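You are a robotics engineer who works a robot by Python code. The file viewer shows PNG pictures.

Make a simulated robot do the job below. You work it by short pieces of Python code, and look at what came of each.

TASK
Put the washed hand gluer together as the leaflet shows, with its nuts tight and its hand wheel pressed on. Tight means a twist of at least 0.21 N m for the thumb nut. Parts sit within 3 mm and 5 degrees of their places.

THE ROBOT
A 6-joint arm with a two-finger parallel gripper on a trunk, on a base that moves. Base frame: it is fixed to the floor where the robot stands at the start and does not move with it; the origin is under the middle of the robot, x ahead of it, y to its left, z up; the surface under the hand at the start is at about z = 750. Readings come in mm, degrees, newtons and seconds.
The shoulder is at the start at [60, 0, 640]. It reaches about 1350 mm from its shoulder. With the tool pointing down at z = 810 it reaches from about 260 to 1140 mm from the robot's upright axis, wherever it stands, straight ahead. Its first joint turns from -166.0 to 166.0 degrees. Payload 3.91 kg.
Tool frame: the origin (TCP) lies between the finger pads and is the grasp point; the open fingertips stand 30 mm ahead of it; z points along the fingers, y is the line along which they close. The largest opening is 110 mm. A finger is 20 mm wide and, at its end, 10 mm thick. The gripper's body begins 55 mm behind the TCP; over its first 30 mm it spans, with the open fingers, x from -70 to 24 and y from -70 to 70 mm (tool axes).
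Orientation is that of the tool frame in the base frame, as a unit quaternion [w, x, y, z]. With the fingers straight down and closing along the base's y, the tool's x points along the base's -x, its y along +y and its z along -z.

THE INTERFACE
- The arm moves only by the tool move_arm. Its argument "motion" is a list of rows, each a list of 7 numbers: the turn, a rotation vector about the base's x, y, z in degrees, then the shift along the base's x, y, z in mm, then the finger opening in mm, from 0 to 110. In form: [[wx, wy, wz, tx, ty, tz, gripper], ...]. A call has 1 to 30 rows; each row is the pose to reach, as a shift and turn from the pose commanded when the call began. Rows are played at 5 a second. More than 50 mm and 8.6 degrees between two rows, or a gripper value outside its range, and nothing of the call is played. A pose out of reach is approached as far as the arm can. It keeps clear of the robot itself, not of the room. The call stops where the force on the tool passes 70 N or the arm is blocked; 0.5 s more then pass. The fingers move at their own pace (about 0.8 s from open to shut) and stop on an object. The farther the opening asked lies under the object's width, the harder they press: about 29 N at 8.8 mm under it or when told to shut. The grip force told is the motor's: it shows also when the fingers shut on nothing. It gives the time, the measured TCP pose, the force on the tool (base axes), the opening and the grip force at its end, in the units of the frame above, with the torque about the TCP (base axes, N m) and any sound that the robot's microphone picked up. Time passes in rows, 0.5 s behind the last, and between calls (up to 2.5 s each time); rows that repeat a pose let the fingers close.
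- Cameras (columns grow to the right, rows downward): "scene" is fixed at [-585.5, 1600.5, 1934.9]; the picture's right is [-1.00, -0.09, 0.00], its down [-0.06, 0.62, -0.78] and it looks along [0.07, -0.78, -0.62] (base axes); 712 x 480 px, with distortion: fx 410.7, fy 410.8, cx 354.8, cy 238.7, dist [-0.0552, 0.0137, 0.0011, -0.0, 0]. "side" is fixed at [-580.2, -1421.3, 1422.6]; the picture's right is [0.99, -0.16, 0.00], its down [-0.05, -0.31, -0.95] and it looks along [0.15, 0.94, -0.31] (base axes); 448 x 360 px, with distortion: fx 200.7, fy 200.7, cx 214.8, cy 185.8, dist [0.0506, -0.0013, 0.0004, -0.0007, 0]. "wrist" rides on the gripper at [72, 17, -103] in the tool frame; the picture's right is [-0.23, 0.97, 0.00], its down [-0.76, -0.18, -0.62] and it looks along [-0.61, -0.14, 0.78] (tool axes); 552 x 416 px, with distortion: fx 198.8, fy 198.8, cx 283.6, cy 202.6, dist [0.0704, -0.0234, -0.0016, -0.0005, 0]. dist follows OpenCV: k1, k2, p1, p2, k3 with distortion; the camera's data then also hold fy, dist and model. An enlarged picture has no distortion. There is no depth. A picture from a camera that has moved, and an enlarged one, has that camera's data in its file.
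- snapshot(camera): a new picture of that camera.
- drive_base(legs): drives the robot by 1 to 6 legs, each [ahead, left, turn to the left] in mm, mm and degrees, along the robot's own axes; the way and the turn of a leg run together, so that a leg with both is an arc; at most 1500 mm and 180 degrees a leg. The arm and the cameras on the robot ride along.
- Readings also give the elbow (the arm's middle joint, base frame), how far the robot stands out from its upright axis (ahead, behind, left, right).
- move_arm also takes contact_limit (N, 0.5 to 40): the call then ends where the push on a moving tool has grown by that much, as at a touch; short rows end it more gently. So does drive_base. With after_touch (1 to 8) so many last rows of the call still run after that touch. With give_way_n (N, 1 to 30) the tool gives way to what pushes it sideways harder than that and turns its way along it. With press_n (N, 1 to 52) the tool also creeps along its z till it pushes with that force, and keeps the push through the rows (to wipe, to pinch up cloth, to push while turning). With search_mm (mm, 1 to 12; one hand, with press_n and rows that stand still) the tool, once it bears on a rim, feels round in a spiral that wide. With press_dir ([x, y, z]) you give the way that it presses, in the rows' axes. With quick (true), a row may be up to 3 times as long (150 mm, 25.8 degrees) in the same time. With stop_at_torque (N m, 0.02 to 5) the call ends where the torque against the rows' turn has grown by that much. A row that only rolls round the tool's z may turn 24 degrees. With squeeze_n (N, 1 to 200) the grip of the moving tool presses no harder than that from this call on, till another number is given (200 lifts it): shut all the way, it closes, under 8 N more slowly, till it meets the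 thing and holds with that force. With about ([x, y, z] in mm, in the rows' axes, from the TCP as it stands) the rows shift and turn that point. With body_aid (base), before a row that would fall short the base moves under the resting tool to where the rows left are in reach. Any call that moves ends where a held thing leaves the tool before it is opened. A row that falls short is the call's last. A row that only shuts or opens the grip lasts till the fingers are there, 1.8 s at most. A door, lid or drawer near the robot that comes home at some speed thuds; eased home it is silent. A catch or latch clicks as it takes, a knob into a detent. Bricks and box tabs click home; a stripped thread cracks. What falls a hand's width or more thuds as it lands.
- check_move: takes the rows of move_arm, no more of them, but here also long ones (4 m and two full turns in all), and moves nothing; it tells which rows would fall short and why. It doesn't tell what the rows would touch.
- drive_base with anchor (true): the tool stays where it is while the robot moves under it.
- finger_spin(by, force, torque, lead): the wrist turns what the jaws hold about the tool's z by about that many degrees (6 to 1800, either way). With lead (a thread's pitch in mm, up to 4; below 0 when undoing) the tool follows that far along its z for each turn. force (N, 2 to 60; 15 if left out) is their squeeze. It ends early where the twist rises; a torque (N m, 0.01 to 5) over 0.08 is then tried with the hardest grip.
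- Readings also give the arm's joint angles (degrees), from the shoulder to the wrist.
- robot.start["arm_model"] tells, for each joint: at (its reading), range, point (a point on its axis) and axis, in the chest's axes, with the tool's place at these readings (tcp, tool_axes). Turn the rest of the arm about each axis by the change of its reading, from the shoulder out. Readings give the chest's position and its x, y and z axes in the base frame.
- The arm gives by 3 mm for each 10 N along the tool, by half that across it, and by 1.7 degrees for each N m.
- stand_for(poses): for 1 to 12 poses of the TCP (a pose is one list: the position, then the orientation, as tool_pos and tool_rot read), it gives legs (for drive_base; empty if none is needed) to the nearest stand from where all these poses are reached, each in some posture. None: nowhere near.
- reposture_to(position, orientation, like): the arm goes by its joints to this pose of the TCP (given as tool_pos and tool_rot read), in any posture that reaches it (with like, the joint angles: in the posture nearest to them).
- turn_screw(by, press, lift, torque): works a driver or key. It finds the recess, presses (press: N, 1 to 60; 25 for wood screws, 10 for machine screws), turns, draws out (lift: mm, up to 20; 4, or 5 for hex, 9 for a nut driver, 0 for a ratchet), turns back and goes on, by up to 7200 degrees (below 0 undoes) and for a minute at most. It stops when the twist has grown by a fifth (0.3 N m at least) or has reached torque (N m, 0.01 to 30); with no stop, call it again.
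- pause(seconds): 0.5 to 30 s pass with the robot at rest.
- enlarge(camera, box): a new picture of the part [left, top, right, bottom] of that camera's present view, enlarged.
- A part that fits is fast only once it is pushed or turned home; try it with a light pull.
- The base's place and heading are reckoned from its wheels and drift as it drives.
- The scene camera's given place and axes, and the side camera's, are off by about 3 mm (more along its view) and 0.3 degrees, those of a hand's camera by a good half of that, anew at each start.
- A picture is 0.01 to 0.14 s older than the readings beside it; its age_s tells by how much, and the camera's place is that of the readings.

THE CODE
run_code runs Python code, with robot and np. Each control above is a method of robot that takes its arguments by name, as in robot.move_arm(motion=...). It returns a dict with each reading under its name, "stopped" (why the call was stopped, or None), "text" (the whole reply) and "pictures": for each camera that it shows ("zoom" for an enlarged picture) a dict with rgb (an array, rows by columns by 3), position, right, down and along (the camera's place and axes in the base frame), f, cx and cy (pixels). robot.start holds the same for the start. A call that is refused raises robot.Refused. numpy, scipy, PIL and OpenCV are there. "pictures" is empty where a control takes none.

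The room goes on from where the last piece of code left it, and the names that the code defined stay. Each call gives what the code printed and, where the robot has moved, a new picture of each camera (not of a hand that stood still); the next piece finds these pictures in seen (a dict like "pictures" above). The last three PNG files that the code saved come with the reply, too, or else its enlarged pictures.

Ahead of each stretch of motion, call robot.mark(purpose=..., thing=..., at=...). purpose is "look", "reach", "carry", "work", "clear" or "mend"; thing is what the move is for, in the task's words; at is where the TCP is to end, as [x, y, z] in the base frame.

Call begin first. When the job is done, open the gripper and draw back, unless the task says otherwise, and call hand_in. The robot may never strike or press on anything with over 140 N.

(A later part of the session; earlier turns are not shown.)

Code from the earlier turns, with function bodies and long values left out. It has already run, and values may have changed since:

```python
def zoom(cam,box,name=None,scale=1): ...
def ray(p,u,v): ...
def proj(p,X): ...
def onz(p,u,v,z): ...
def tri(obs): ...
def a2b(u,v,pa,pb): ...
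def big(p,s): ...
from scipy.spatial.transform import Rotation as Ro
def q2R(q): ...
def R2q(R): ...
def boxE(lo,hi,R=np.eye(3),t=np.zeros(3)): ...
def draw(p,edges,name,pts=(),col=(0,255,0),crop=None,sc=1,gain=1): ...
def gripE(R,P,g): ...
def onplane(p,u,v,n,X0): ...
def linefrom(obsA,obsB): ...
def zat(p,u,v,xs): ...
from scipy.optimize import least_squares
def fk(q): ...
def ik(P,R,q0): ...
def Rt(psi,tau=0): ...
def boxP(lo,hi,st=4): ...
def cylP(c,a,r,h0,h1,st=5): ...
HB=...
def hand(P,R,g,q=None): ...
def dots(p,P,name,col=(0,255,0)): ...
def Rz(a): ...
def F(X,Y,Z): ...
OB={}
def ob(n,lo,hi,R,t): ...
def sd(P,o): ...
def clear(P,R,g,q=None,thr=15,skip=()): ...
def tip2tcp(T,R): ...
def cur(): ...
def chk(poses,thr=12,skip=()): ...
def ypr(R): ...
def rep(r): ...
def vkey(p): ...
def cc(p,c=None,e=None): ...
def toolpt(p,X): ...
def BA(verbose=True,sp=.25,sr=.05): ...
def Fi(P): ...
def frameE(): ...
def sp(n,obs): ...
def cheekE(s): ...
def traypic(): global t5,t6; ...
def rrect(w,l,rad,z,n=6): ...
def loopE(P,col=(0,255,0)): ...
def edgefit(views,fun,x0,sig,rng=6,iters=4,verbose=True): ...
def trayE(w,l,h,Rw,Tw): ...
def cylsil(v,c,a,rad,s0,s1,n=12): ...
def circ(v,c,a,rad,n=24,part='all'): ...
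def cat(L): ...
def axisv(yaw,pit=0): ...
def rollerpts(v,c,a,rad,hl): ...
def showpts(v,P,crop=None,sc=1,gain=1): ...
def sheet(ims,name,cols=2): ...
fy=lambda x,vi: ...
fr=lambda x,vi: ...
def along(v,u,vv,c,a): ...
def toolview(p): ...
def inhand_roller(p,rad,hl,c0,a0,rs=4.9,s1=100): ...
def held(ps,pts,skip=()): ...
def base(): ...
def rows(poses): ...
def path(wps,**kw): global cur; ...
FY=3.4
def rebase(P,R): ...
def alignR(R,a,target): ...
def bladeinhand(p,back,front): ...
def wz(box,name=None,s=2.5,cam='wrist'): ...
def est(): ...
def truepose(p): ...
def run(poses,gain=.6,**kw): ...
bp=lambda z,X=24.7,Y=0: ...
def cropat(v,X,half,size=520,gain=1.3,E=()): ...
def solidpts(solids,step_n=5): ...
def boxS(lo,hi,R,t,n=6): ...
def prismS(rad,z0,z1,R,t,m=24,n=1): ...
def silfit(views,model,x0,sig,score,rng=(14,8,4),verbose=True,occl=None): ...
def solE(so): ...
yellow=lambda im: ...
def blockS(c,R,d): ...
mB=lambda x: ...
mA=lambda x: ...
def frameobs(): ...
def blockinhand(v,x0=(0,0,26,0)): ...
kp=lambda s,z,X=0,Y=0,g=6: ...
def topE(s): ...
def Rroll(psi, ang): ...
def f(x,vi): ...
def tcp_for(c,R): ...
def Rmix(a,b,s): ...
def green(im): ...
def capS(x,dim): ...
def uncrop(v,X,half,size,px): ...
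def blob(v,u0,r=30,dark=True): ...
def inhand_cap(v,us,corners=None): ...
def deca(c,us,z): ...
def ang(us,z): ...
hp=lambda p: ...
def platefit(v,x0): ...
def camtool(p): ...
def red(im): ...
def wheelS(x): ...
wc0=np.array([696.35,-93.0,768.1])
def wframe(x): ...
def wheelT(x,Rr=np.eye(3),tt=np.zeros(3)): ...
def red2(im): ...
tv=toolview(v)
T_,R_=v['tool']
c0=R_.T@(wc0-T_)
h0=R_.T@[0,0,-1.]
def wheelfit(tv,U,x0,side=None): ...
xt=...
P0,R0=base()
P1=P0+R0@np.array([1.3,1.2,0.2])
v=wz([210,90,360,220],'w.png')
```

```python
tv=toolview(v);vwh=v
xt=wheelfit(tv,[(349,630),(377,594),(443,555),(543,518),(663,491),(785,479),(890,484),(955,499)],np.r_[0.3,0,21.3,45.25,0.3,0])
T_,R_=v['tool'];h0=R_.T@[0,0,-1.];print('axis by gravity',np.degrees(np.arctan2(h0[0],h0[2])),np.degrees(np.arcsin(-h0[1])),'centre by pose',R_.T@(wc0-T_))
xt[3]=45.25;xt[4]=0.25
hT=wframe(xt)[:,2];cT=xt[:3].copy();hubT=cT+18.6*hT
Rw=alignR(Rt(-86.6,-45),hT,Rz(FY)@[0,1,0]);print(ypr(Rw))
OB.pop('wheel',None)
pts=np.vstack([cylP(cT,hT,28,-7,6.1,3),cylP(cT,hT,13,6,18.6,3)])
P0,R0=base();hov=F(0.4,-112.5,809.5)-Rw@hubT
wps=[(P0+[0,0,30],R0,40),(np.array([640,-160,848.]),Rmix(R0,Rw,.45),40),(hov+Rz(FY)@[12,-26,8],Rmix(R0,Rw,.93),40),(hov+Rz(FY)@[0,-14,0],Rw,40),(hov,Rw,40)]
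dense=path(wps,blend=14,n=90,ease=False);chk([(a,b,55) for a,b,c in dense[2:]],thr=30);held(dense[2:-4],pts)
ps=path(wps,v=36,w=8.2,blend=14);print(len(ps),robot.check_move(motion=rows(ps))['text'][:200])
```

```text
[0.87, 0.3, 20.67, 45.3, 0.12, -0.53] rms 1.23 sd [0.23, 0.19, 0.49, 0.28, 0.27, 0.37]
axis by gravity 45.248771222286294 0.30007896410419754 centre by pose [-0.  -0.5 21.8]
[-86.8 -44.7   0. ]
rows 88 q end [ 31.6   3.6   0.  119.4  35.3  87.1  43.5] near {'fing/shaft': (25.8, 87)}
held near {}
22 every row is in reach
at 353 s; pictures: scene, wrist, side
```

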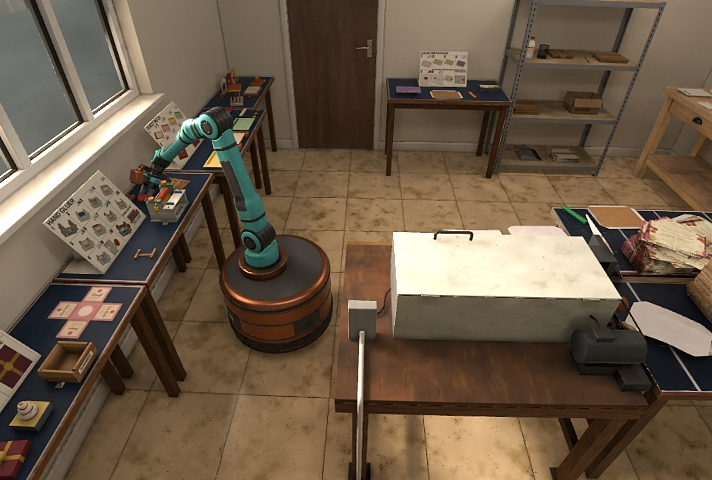

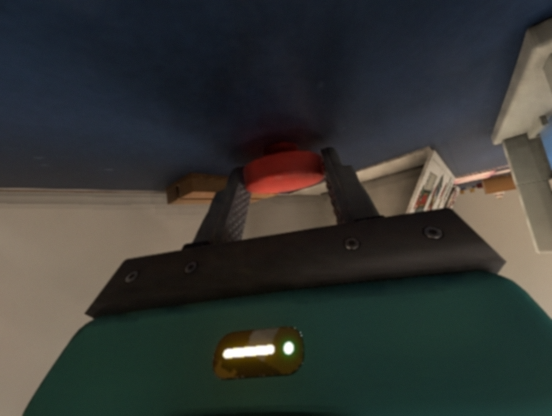

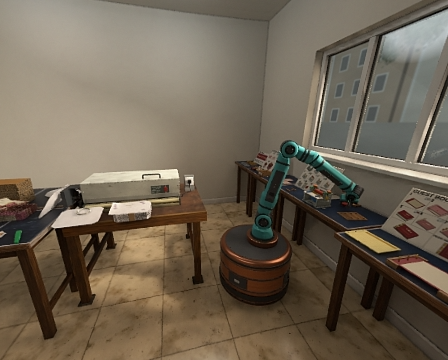

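```python
print({k:round(float((h_@Rw.T+hov)[:,2].min()),1) for k,h_ in HB.items()})
robot.mark(purpose="carry",thing="hand wheel",at=(F(0.4,-104,809.5)-Rw@hubT).round(1).tolist())
r=run(ps)
v=wz([210,70,360,220],'w.png');d1=wz([316,188,342,210],'d.png',s=2,cam='side');s=wz([158,183,183,203],'s.png',s=1.6,cam='scene')
T_,R_=v['tool'];print('hub face',Fi(T_+R_@hubT),'axis',(Rz(-FY)@R_@hT).round(4).tolist())
```

```text
{'body': 846.4, 'ring': 865.8, 'cam': 943.8, 'brk': 929.2, 'orange': 796.1}
stop: None | tcp [ 535.8 -152.7  821.4] tip [ 534.4 -131.6  800.1] psi,tau,roll [-86.37, -44.75, -0.08] F [0.1, 0.4, 0.2] T [-0.05, 0.01, -0.03] gap 54.0 gf 28.8
    joints allow a turn about the tool's z of: [120.0, -210.0]
   est [ 535.7 -153.6  822.5] frame [   1.6 -146.7  822.5] [-86.31, -44.77, -0.11] err [ 1.5 -0.3 -1. ]
hub face [   1.6 -113.2  808.9] axis [-0.0086, 1.0, 0.0005]
at 358 s; pictures: scene, wrist, side, w.png, d.png, s.png
```

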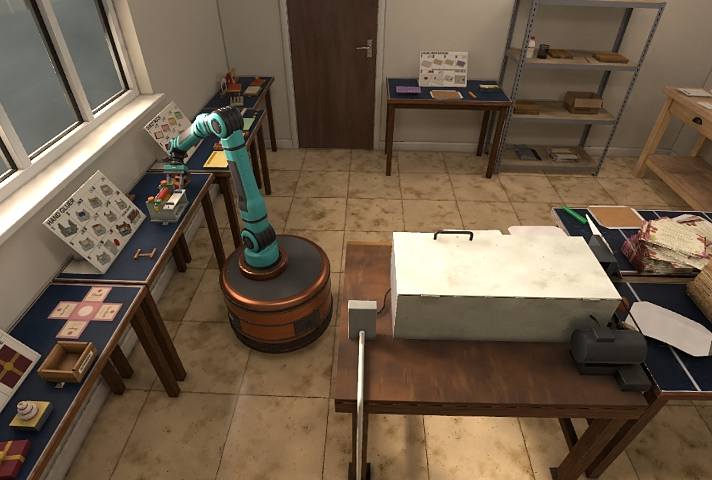

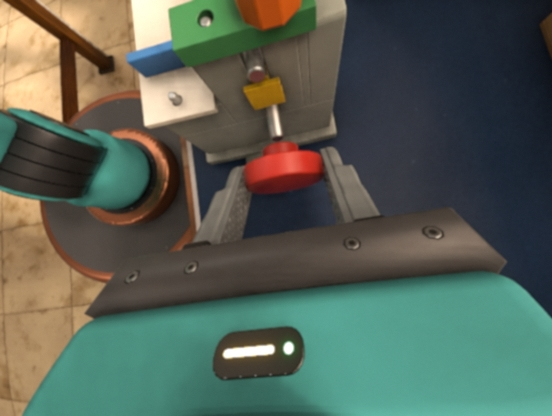

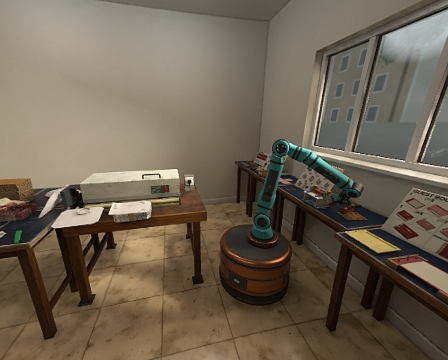

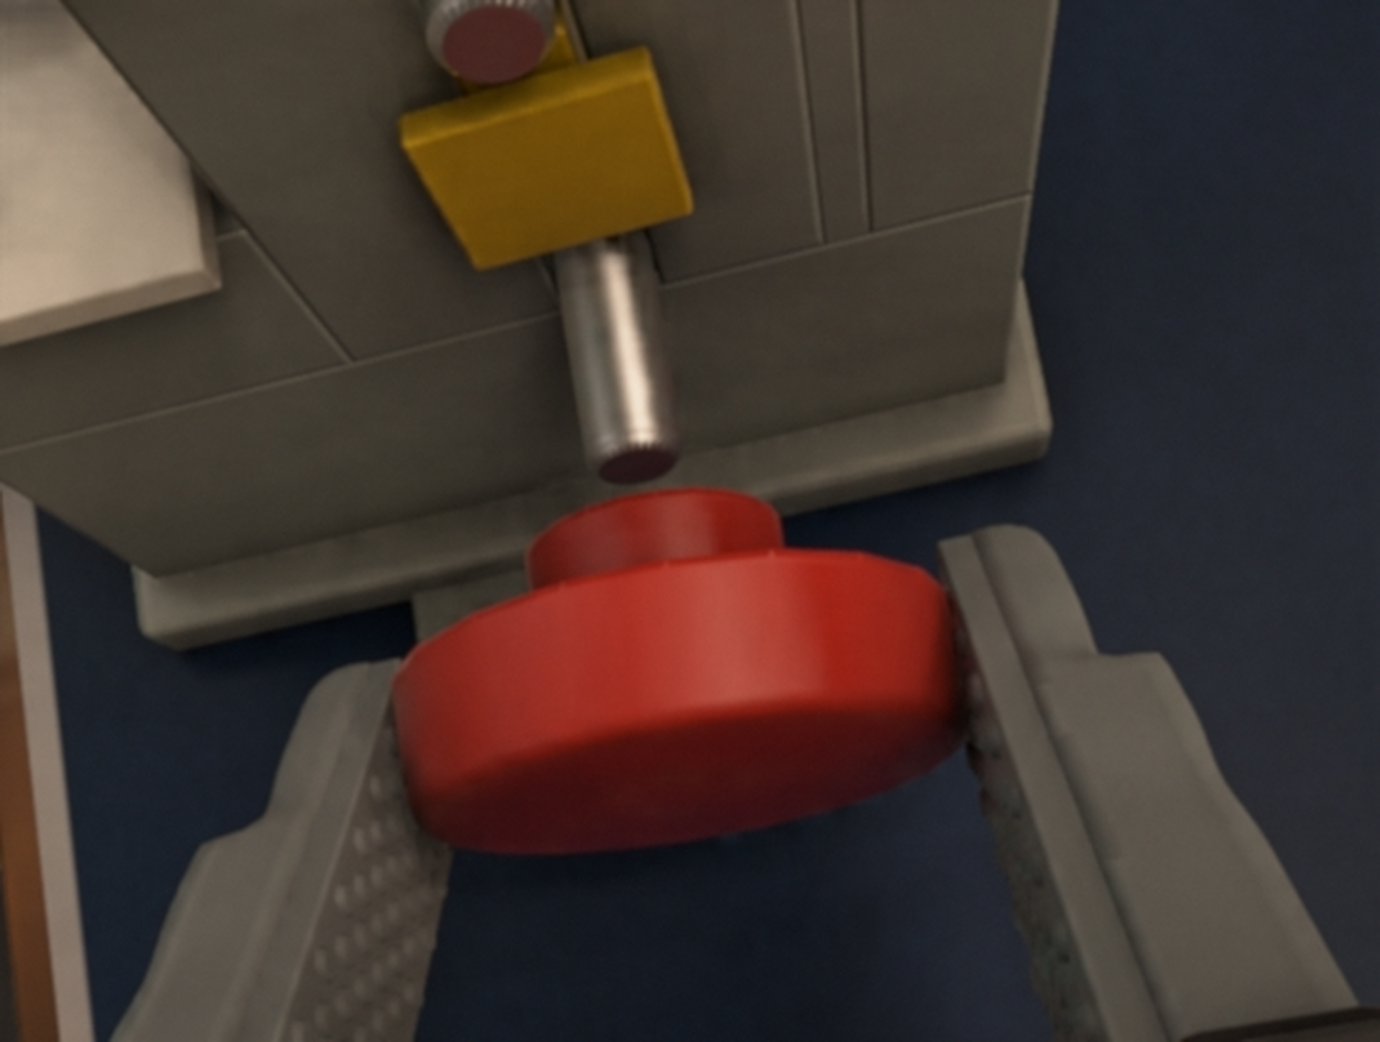

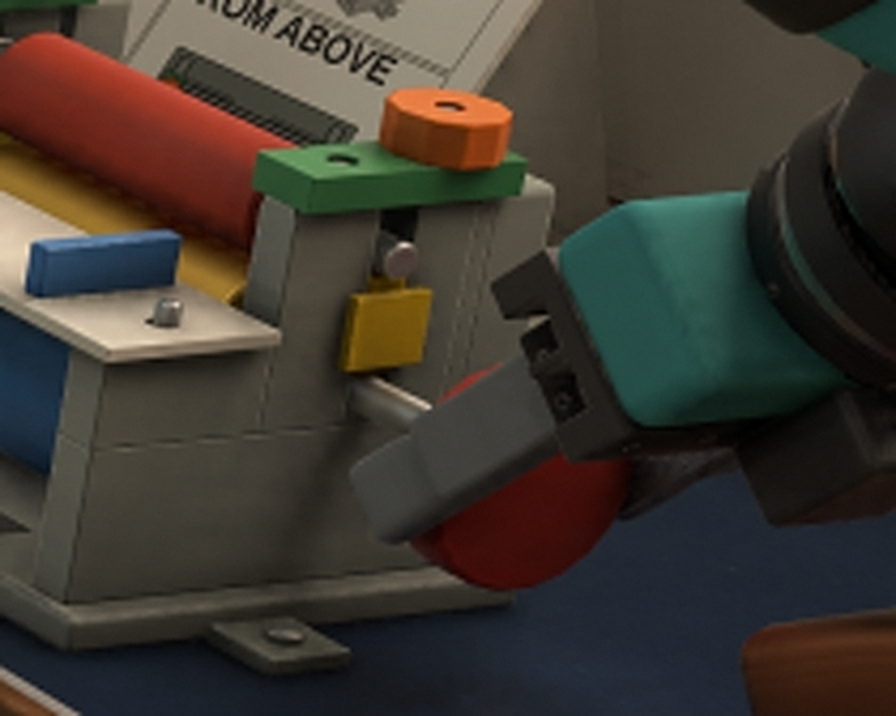

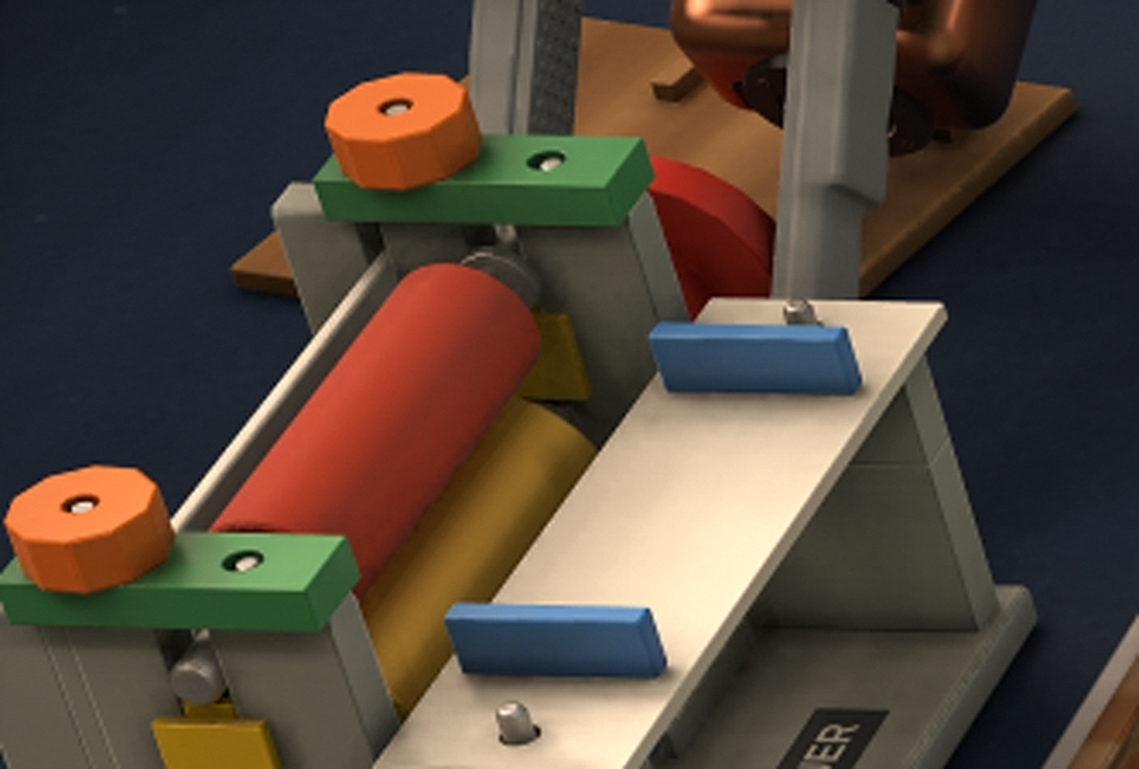

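```python
tv=toolview(v)
x2=wheelfit(tv,[(392,682),(417,649),(476,613),(563,583),(666,563),(773,550),(863,552),(920,567),(950,595)],xt)
def wheelT(x,Rr=np.eye(3),tt=np.zeros(3)):
    Rq_=Rr@wframe(x);t=Rr@x[:3]+tt
    return [prismS(28,-6.6,6.1,Rq_,t,m=20,n=3),prismS(13,6.1,18.6,Rq_,t,m=32,n=1)]
c=cc(v);print('shaft end (wrist)',[Fi(onz(c,637,464,zz)) for zz in(808.5,809.5,810.5)],'hub',Fi(T_+R_@(x2[:3]+18.6*wframe(x2)[:,2])))
big_=wz([130,0,350,140],'b.png',s=2.5)
a1=draw(cc(d1),solE(wheelT(x2,R_,T_)[:1]),None,gain=1.6,crop=(380,340,680,620),sc=3);a2=draw(cc(s),solE(wheelT(x2,R_,T_)[:1]),None,gain=1.4,crop=(600,110,860,353),sc=3.46)
sheet([a1,a2],'a.png');draw(tv,solE(wheelT(x2)),'c.png',crop=(350,400,1020,900),sc=2)
```

```text
[0.92, 0.18, 20.92, 45.22, 0.1, -0.19] rms 1.36 sd [0.21, 0.14, 0.42, 0.28, 0.26, 0.36]
shaft end (wrist) [array([   1.2, -103.9,  808.5]), array([   1.4, -104.4,  809.5]), array([   1.5, -104.9,  810.5])] hub [   1.5 -113.   808.7]
at 358 s; pictures: b.png, a.png, c.png
```

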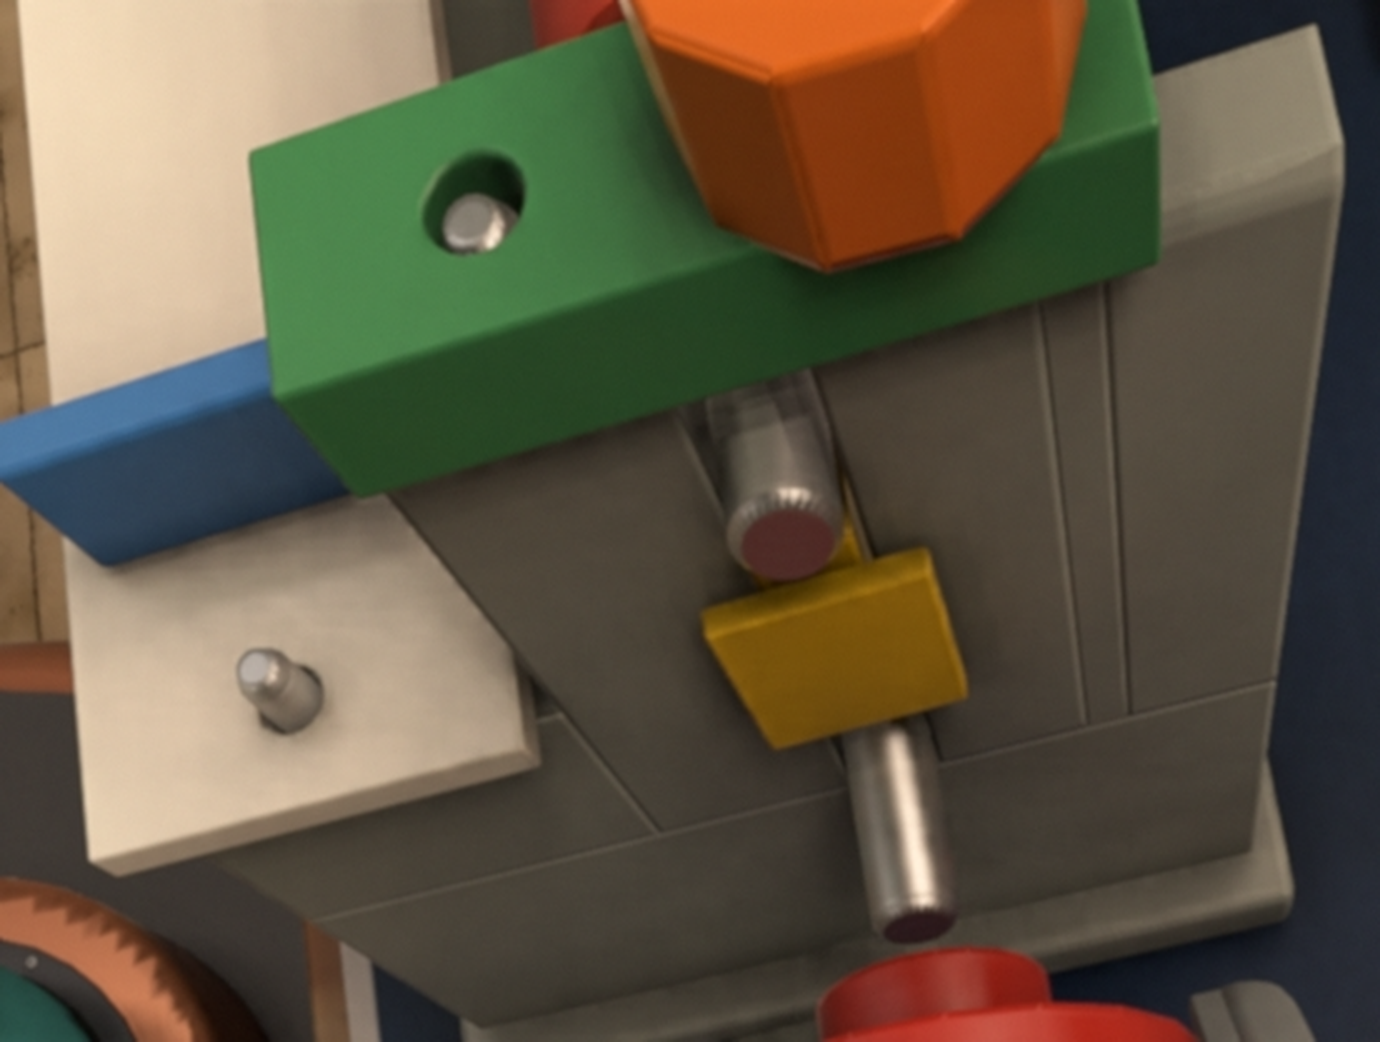

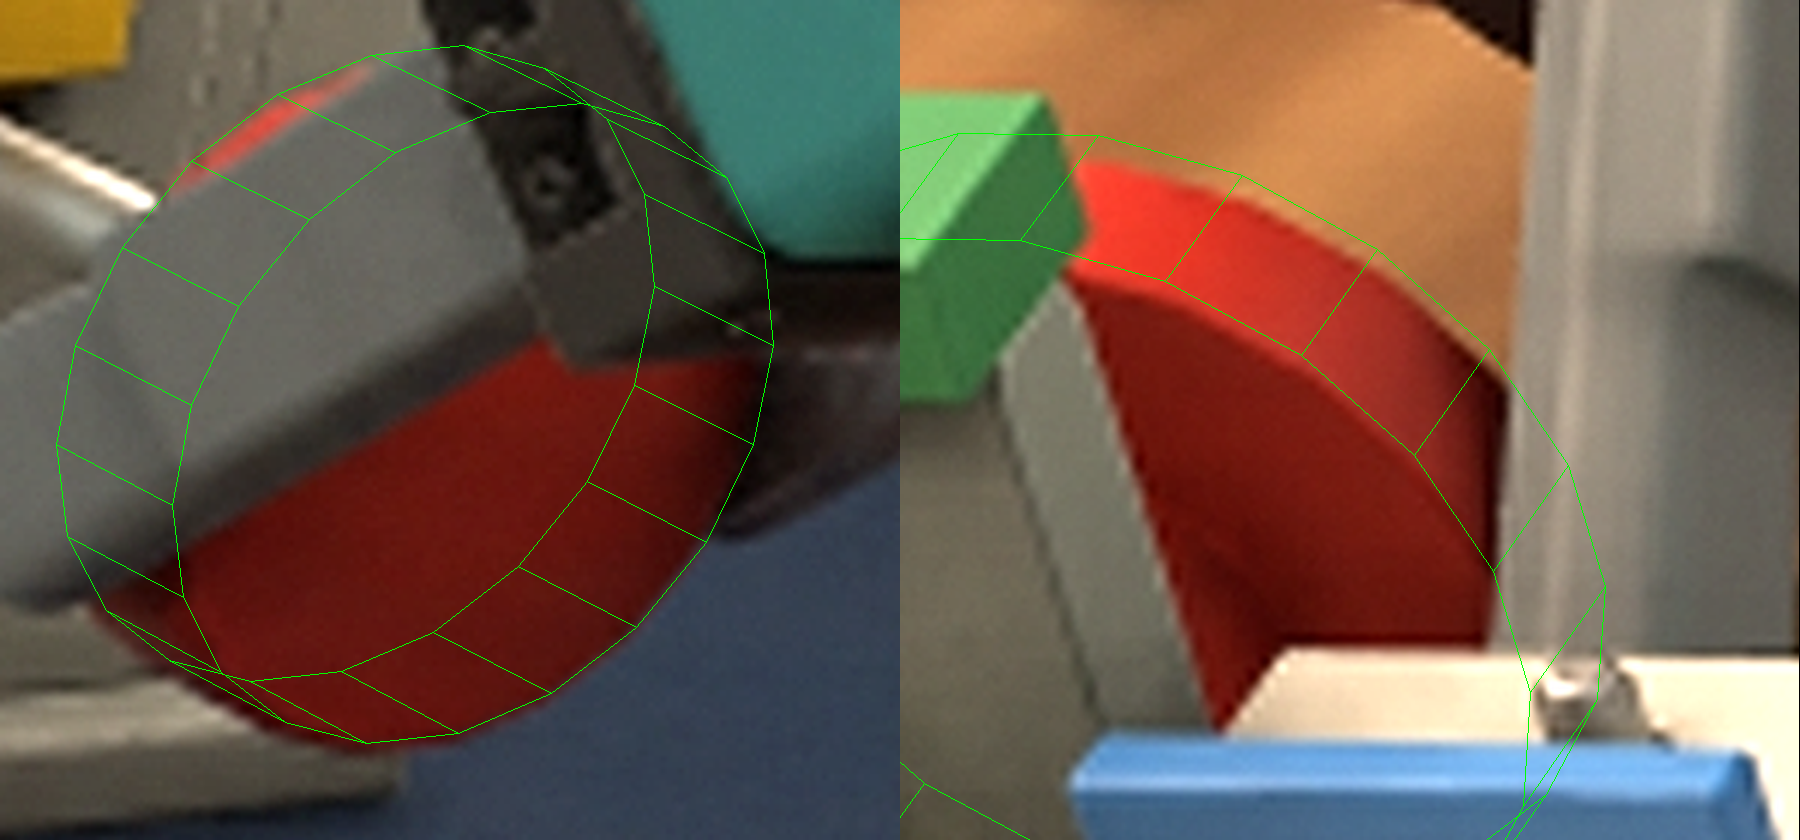

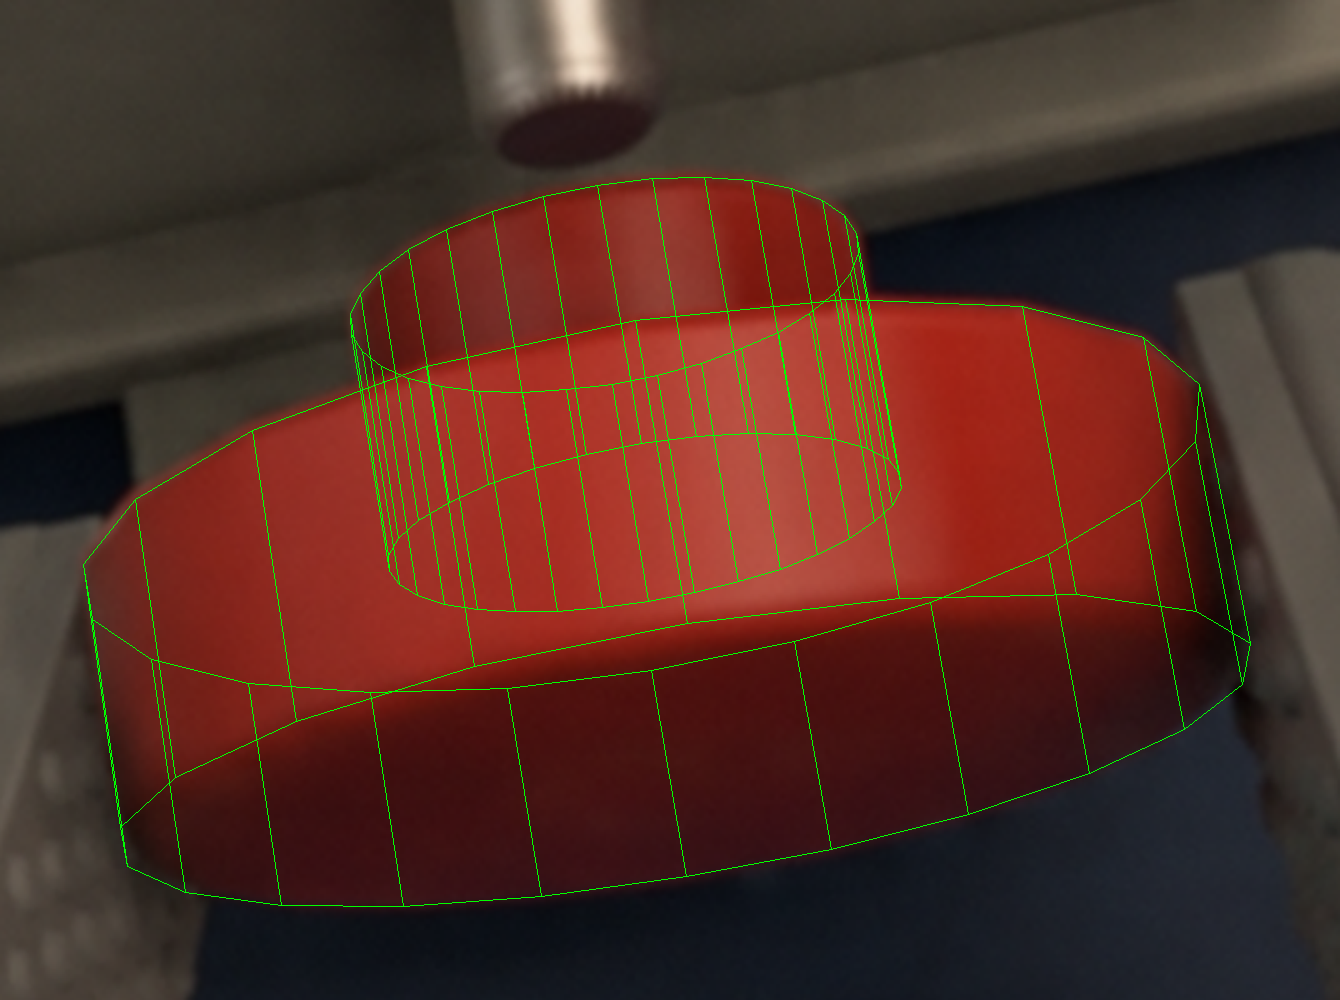

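```python
cb=cc(big_);Pw_=np.array([F(-14.5,-76,869),F(-57,-76,836.3),F(0.5,-104.8,809.4)]);Uu=np.array([(465,217),(257,667),(916,926)],float)
so=least_squares(lambda t:(proj(cb,Pw_-t)-Uu).ravel(),np.zeros(3));print('view error',Rz(-FY)@so.x,so.fun.round(1))
hubT=x2[:3]+18.6*wframe(x2)[:,2];hT=wframe(x2)[:,2]
print('true hub by wrist',Fi(T_+so.x+R_@hubT))
def shifted(t): return wheelT(x2,R_,T_+t)[:1]
def occ(vi,u): return (u[:,1]>540) if vi==0 else np.ones(len(u),bool)
tt=silfit([cc(d1)],shifted,np.zeros(3),np.array([.7,.5,2]),red,rng=(7,5,4),occl=lambda vi,u:(u[:,1]>535)&(u[:,0]>415)&(u[:,0]<600));print('side',Rz(-FY)@tt,Fi(T_+tt+R_@hubT))
```

```text
view error [-1.   0.8 -3. ] [ 5.3  1.8 -6.9 -2.3 -0.7 -0.4]
true hub by wrist [   0.5 -112.1  805.7]
[-0.42, 0.14, -0.74] sd [0.46, 0.47, 0.28] rms 0.89 [19]
side [-0.4  0.2 -0.7] [   1.1 -112.8  808. ]
at 358 s; pictures: none, as the robot has not moved
```

```python
P0,R0=base();hb=P0+R0@hubT
ps=[(hb+Rz(FY)@[0,dy,1.7]-Rw@hubT,Rw,40) for dy in (2,4.5,6.5,8,9.5,11,13,15,17,19,21)]
r=run(ps,contact_limit=7)
v=wz([210,70,360,220],'w.png');d1=wz([316,188,342,210],'d.png',s=2,cam='side')
T_,R_=v['tool'];print('hub face',Fi(T_+R_@hubT),'axis',(Rz(-FY)@R_@hT).round(4).tolist())
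```

```text
stop: None | tcp [ 533.2 -133.6  824.1] tip [ 531.9 -112.5  802.8] psi,tau,roll [-86.58, -44.75, 0.0] F [-0.7, -4.3, -3.1] T [-0.13, 0.01, 0.23] gap 54.0 gf 28.4
    joints allow a turn about the tool's z of: [120.0, -210.0] / heard: snap
   est [ 532.8 -133.2  824.3] frame [  -0.1 -126.1  824.3] [-86.49, -44.72, -0.11] err [-0.9 -0.6 -0.4]
hub face [ -0.2 -91.9 810.1] axis [-0.0037, 1.0, -0.0012]
at 360 s; pictures: scene, wrist, side, w.png, d.png
```

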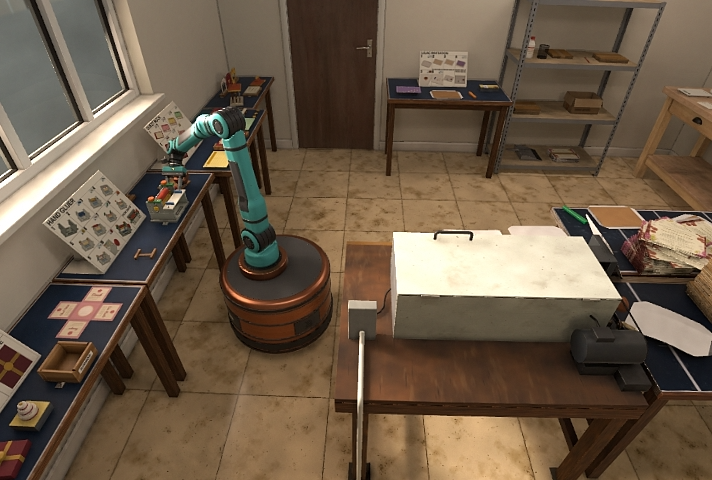

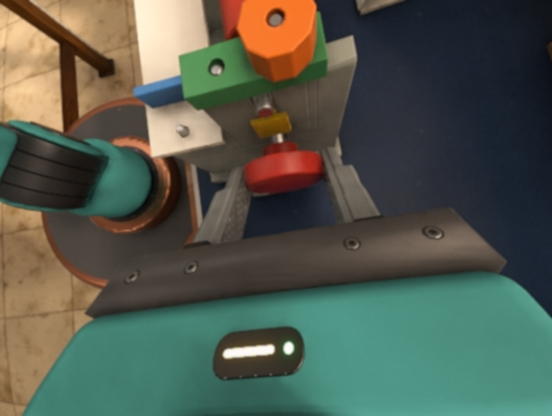

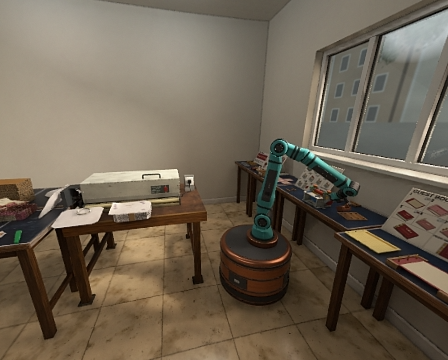

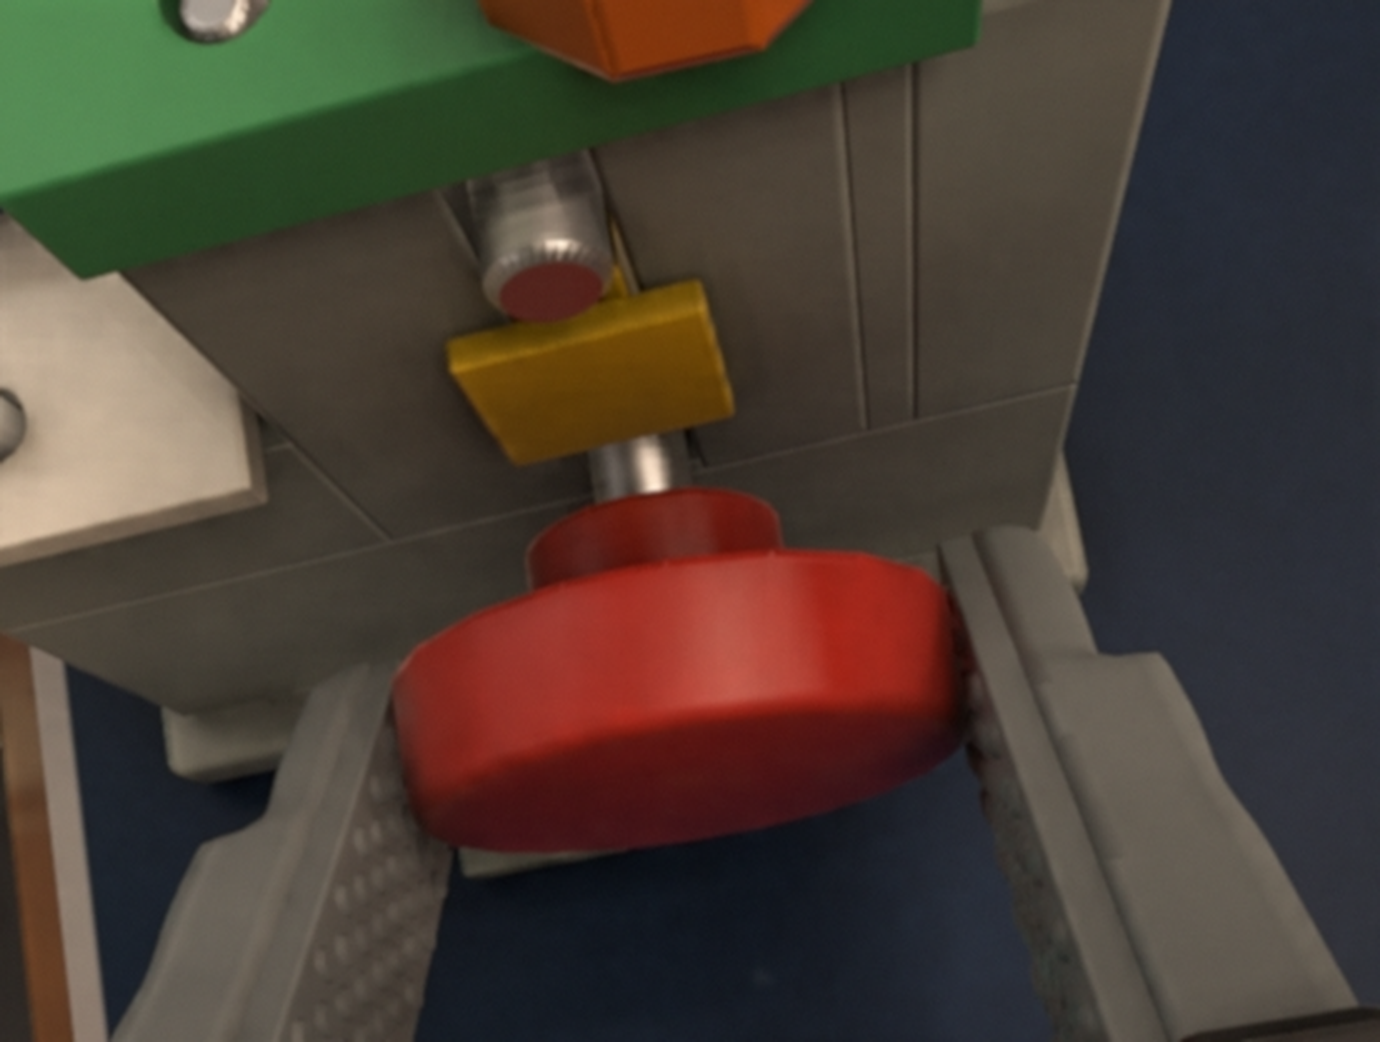

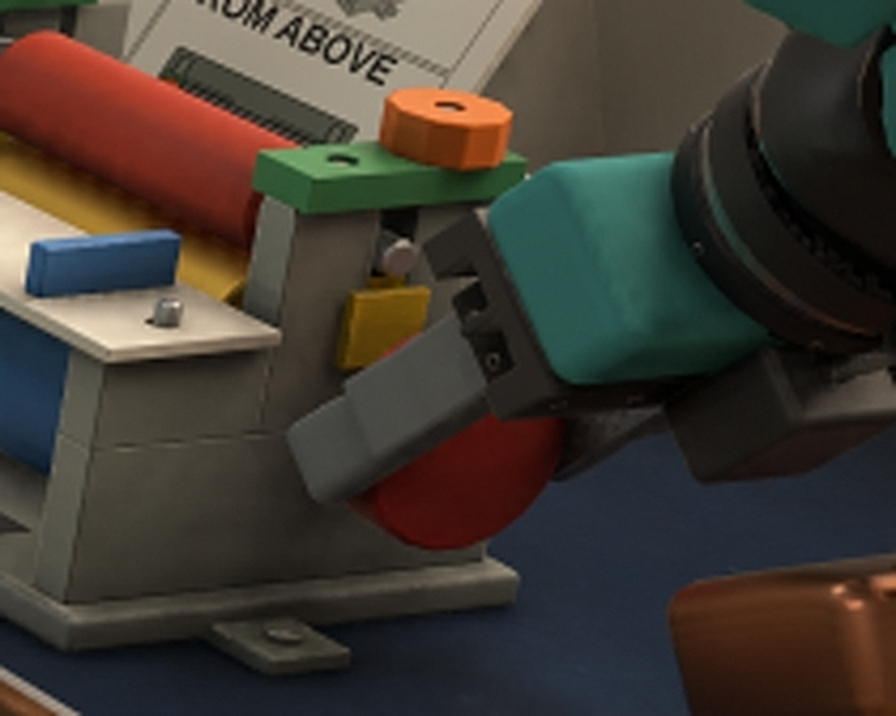

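```python
robot.mark(purpose="work",thing="hand wheel",at=(base()[0]+Rz(FY)@[0,-2,-.8]).round(1).tolist())
P0,R0=base()
ps=[(P0+Rz(FY)@[0,-dy,-dz],R0,40) for dy,dz in ((1,.6),(2,1),(3,1.1),(4,1.1),(5,1.1))]
r=run(ps,contact_limit=12)
v=wz([210,70,360,220],'w.png');s=wz([140,185,195,222],'s.png',s=1.8,cam='scene')
T_,R_=v['tool'];print('hub face',Fi(T_+R_@hubT))
```

```text
stop: None | tcp [ 534.2 -134.4  823.6] tip [ 532.8 -113.3  802.3] psi,tau,roll [-86.41, -44.86, -0.19] F [-2.1, 4.2, 1.6] T [0.04, 0.05, 0.27] gap 54.0 gf 29.0
    joints allow a turn about the tool's z of: [120.0, -210.0]
   est [ 533.3 -134.4  824. ] frame [   0.3 -127.3  824. ] [-86.34, -44.87, -0.2] err [-0.2  3.5  0.6]
hub face [ -0.1 -93.3 810. ]
at 361 s; pictures: scene, wrist, side, w.png, s.png
```

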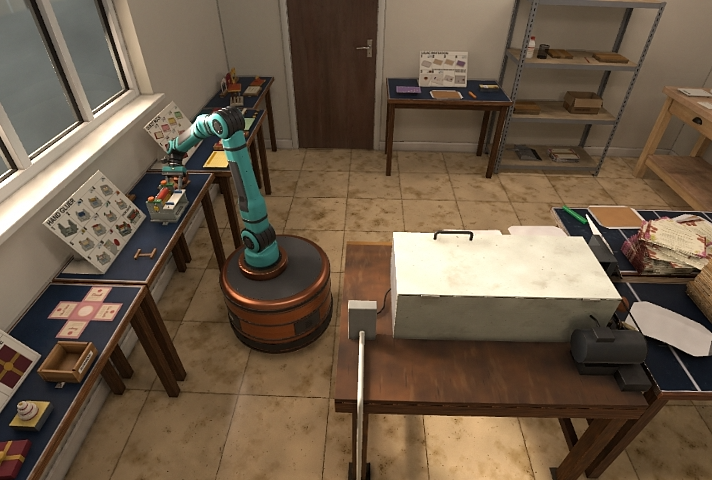

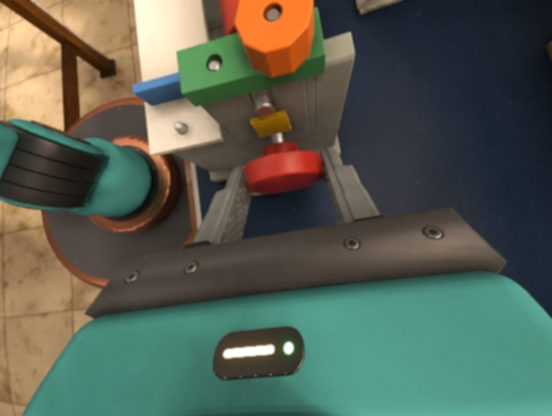

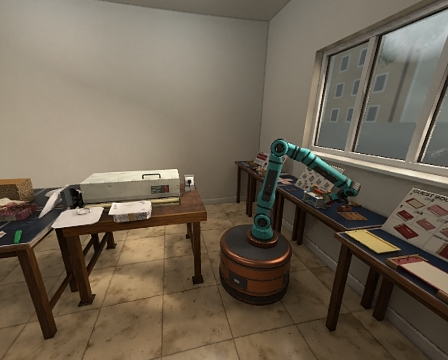

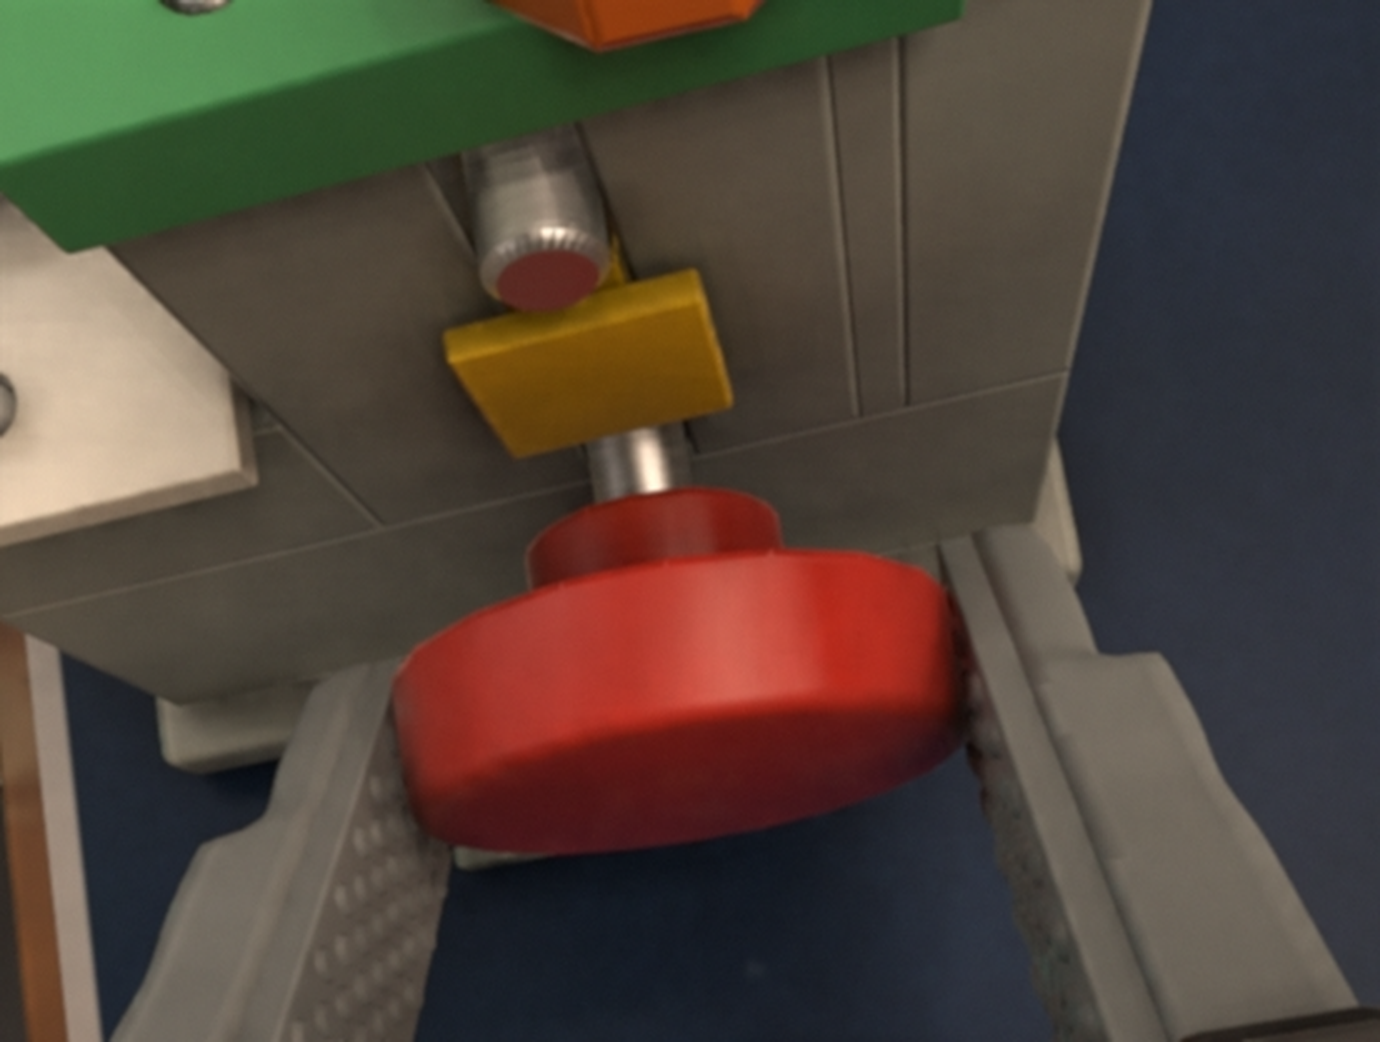

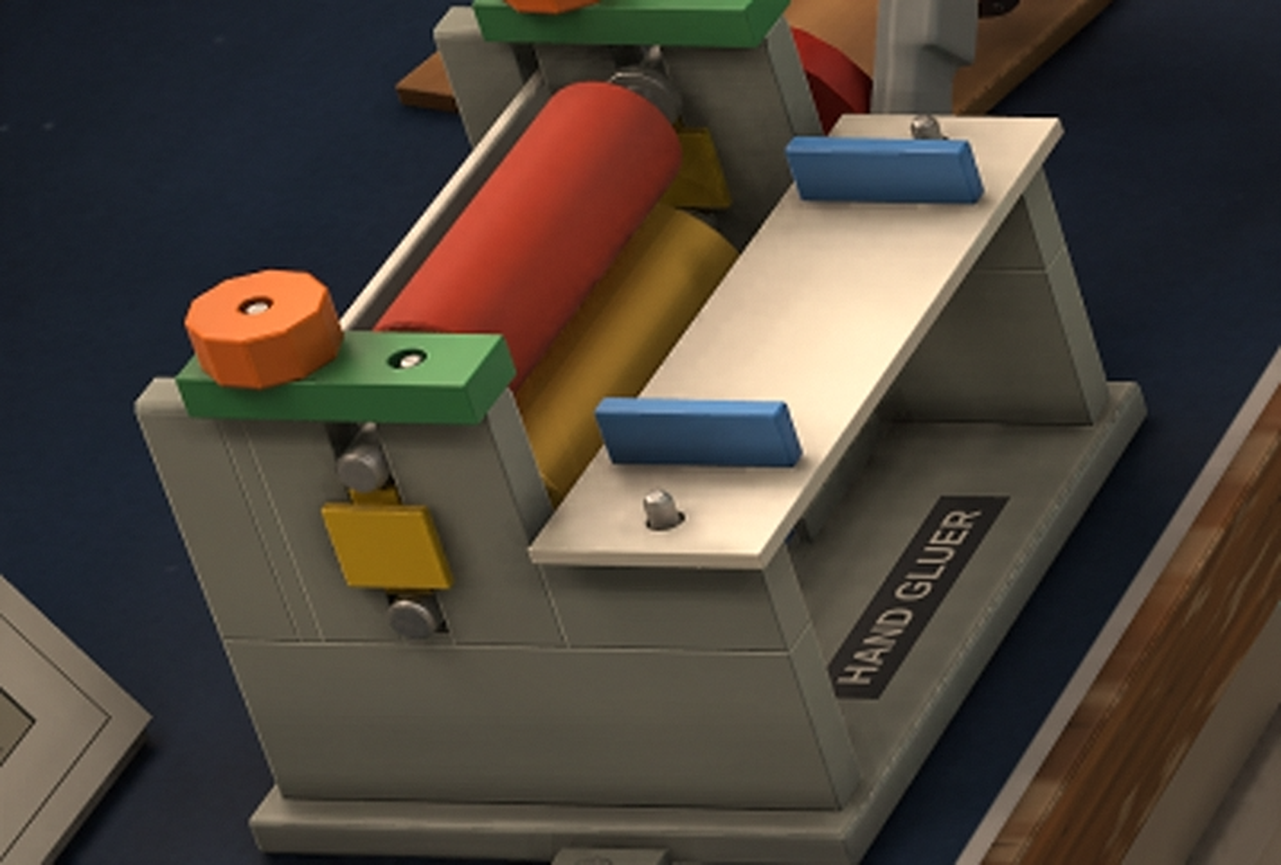

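```python
P0,R0=base();end=P0-95*R0[:,2]+[0,0,25]
robot.mark(purpose="clear",thing="hand wheel",at=end.round(1).tolist())
r=run([(P0+Rz(FY)@[0,1.2,0],R0,76)])
wps=[(base()[0]-40*R0[:,2],R0,76),(end,R0,76)]
ps=path(wps,v=36,blend=15);chk(ps,thr=20)
r=run(ps)
v=wz([190,40,370,190],'w.png');s=wz([140,178,197,222],'s.png',s=2,cam='scene');d1=wz([308,184,338,209],'d.png',s=2.6,cam='side')
```

```text
stop: None | tcp [ 532.8 -135.8  822.2] tip [ 531.5 -114.6  801. ] psi,tau,roll [-86.78, -45.01, -0.16] F [1.2, 0.0, 0.7] T [0.04, -0.01, 0.02] gap 75.8 gf 0.0
    joints allow a turn about the tool's z of: [120.0, -210.0]
   est [ 533.6 -135.9  822.5] frame [   0.5 -128.8  822.5] [-86.84, -45.02, -0.16] err [ 0.3 -1.3 -1.2]
rows 5 q end [ 35.4   2.9   0.  109.8  33.5  97.9  46.5] near {}
stop: None | tcp [ 537.5 -202.4  914.9] tip [ 536.3 -181.2  893.7] psi,tau,roll [-86.93, -45.01, -0.22] F [-0.2, -0.5, -0.4] T [0.0, 0.0, 0.0] gap 75.8 gf 0.1
    joints allow a turn about the tool's z of: [120.0, -210.0]
   est [ 537.3 -202.1  914.9] frame [   0.2 -195.2  914.9] [-86.8, -45.02, -0.26] err [-0.4  0.5 -1.2]
at 364 s; pictures: scene, wrist, side, w.png, s.png, d.png
```

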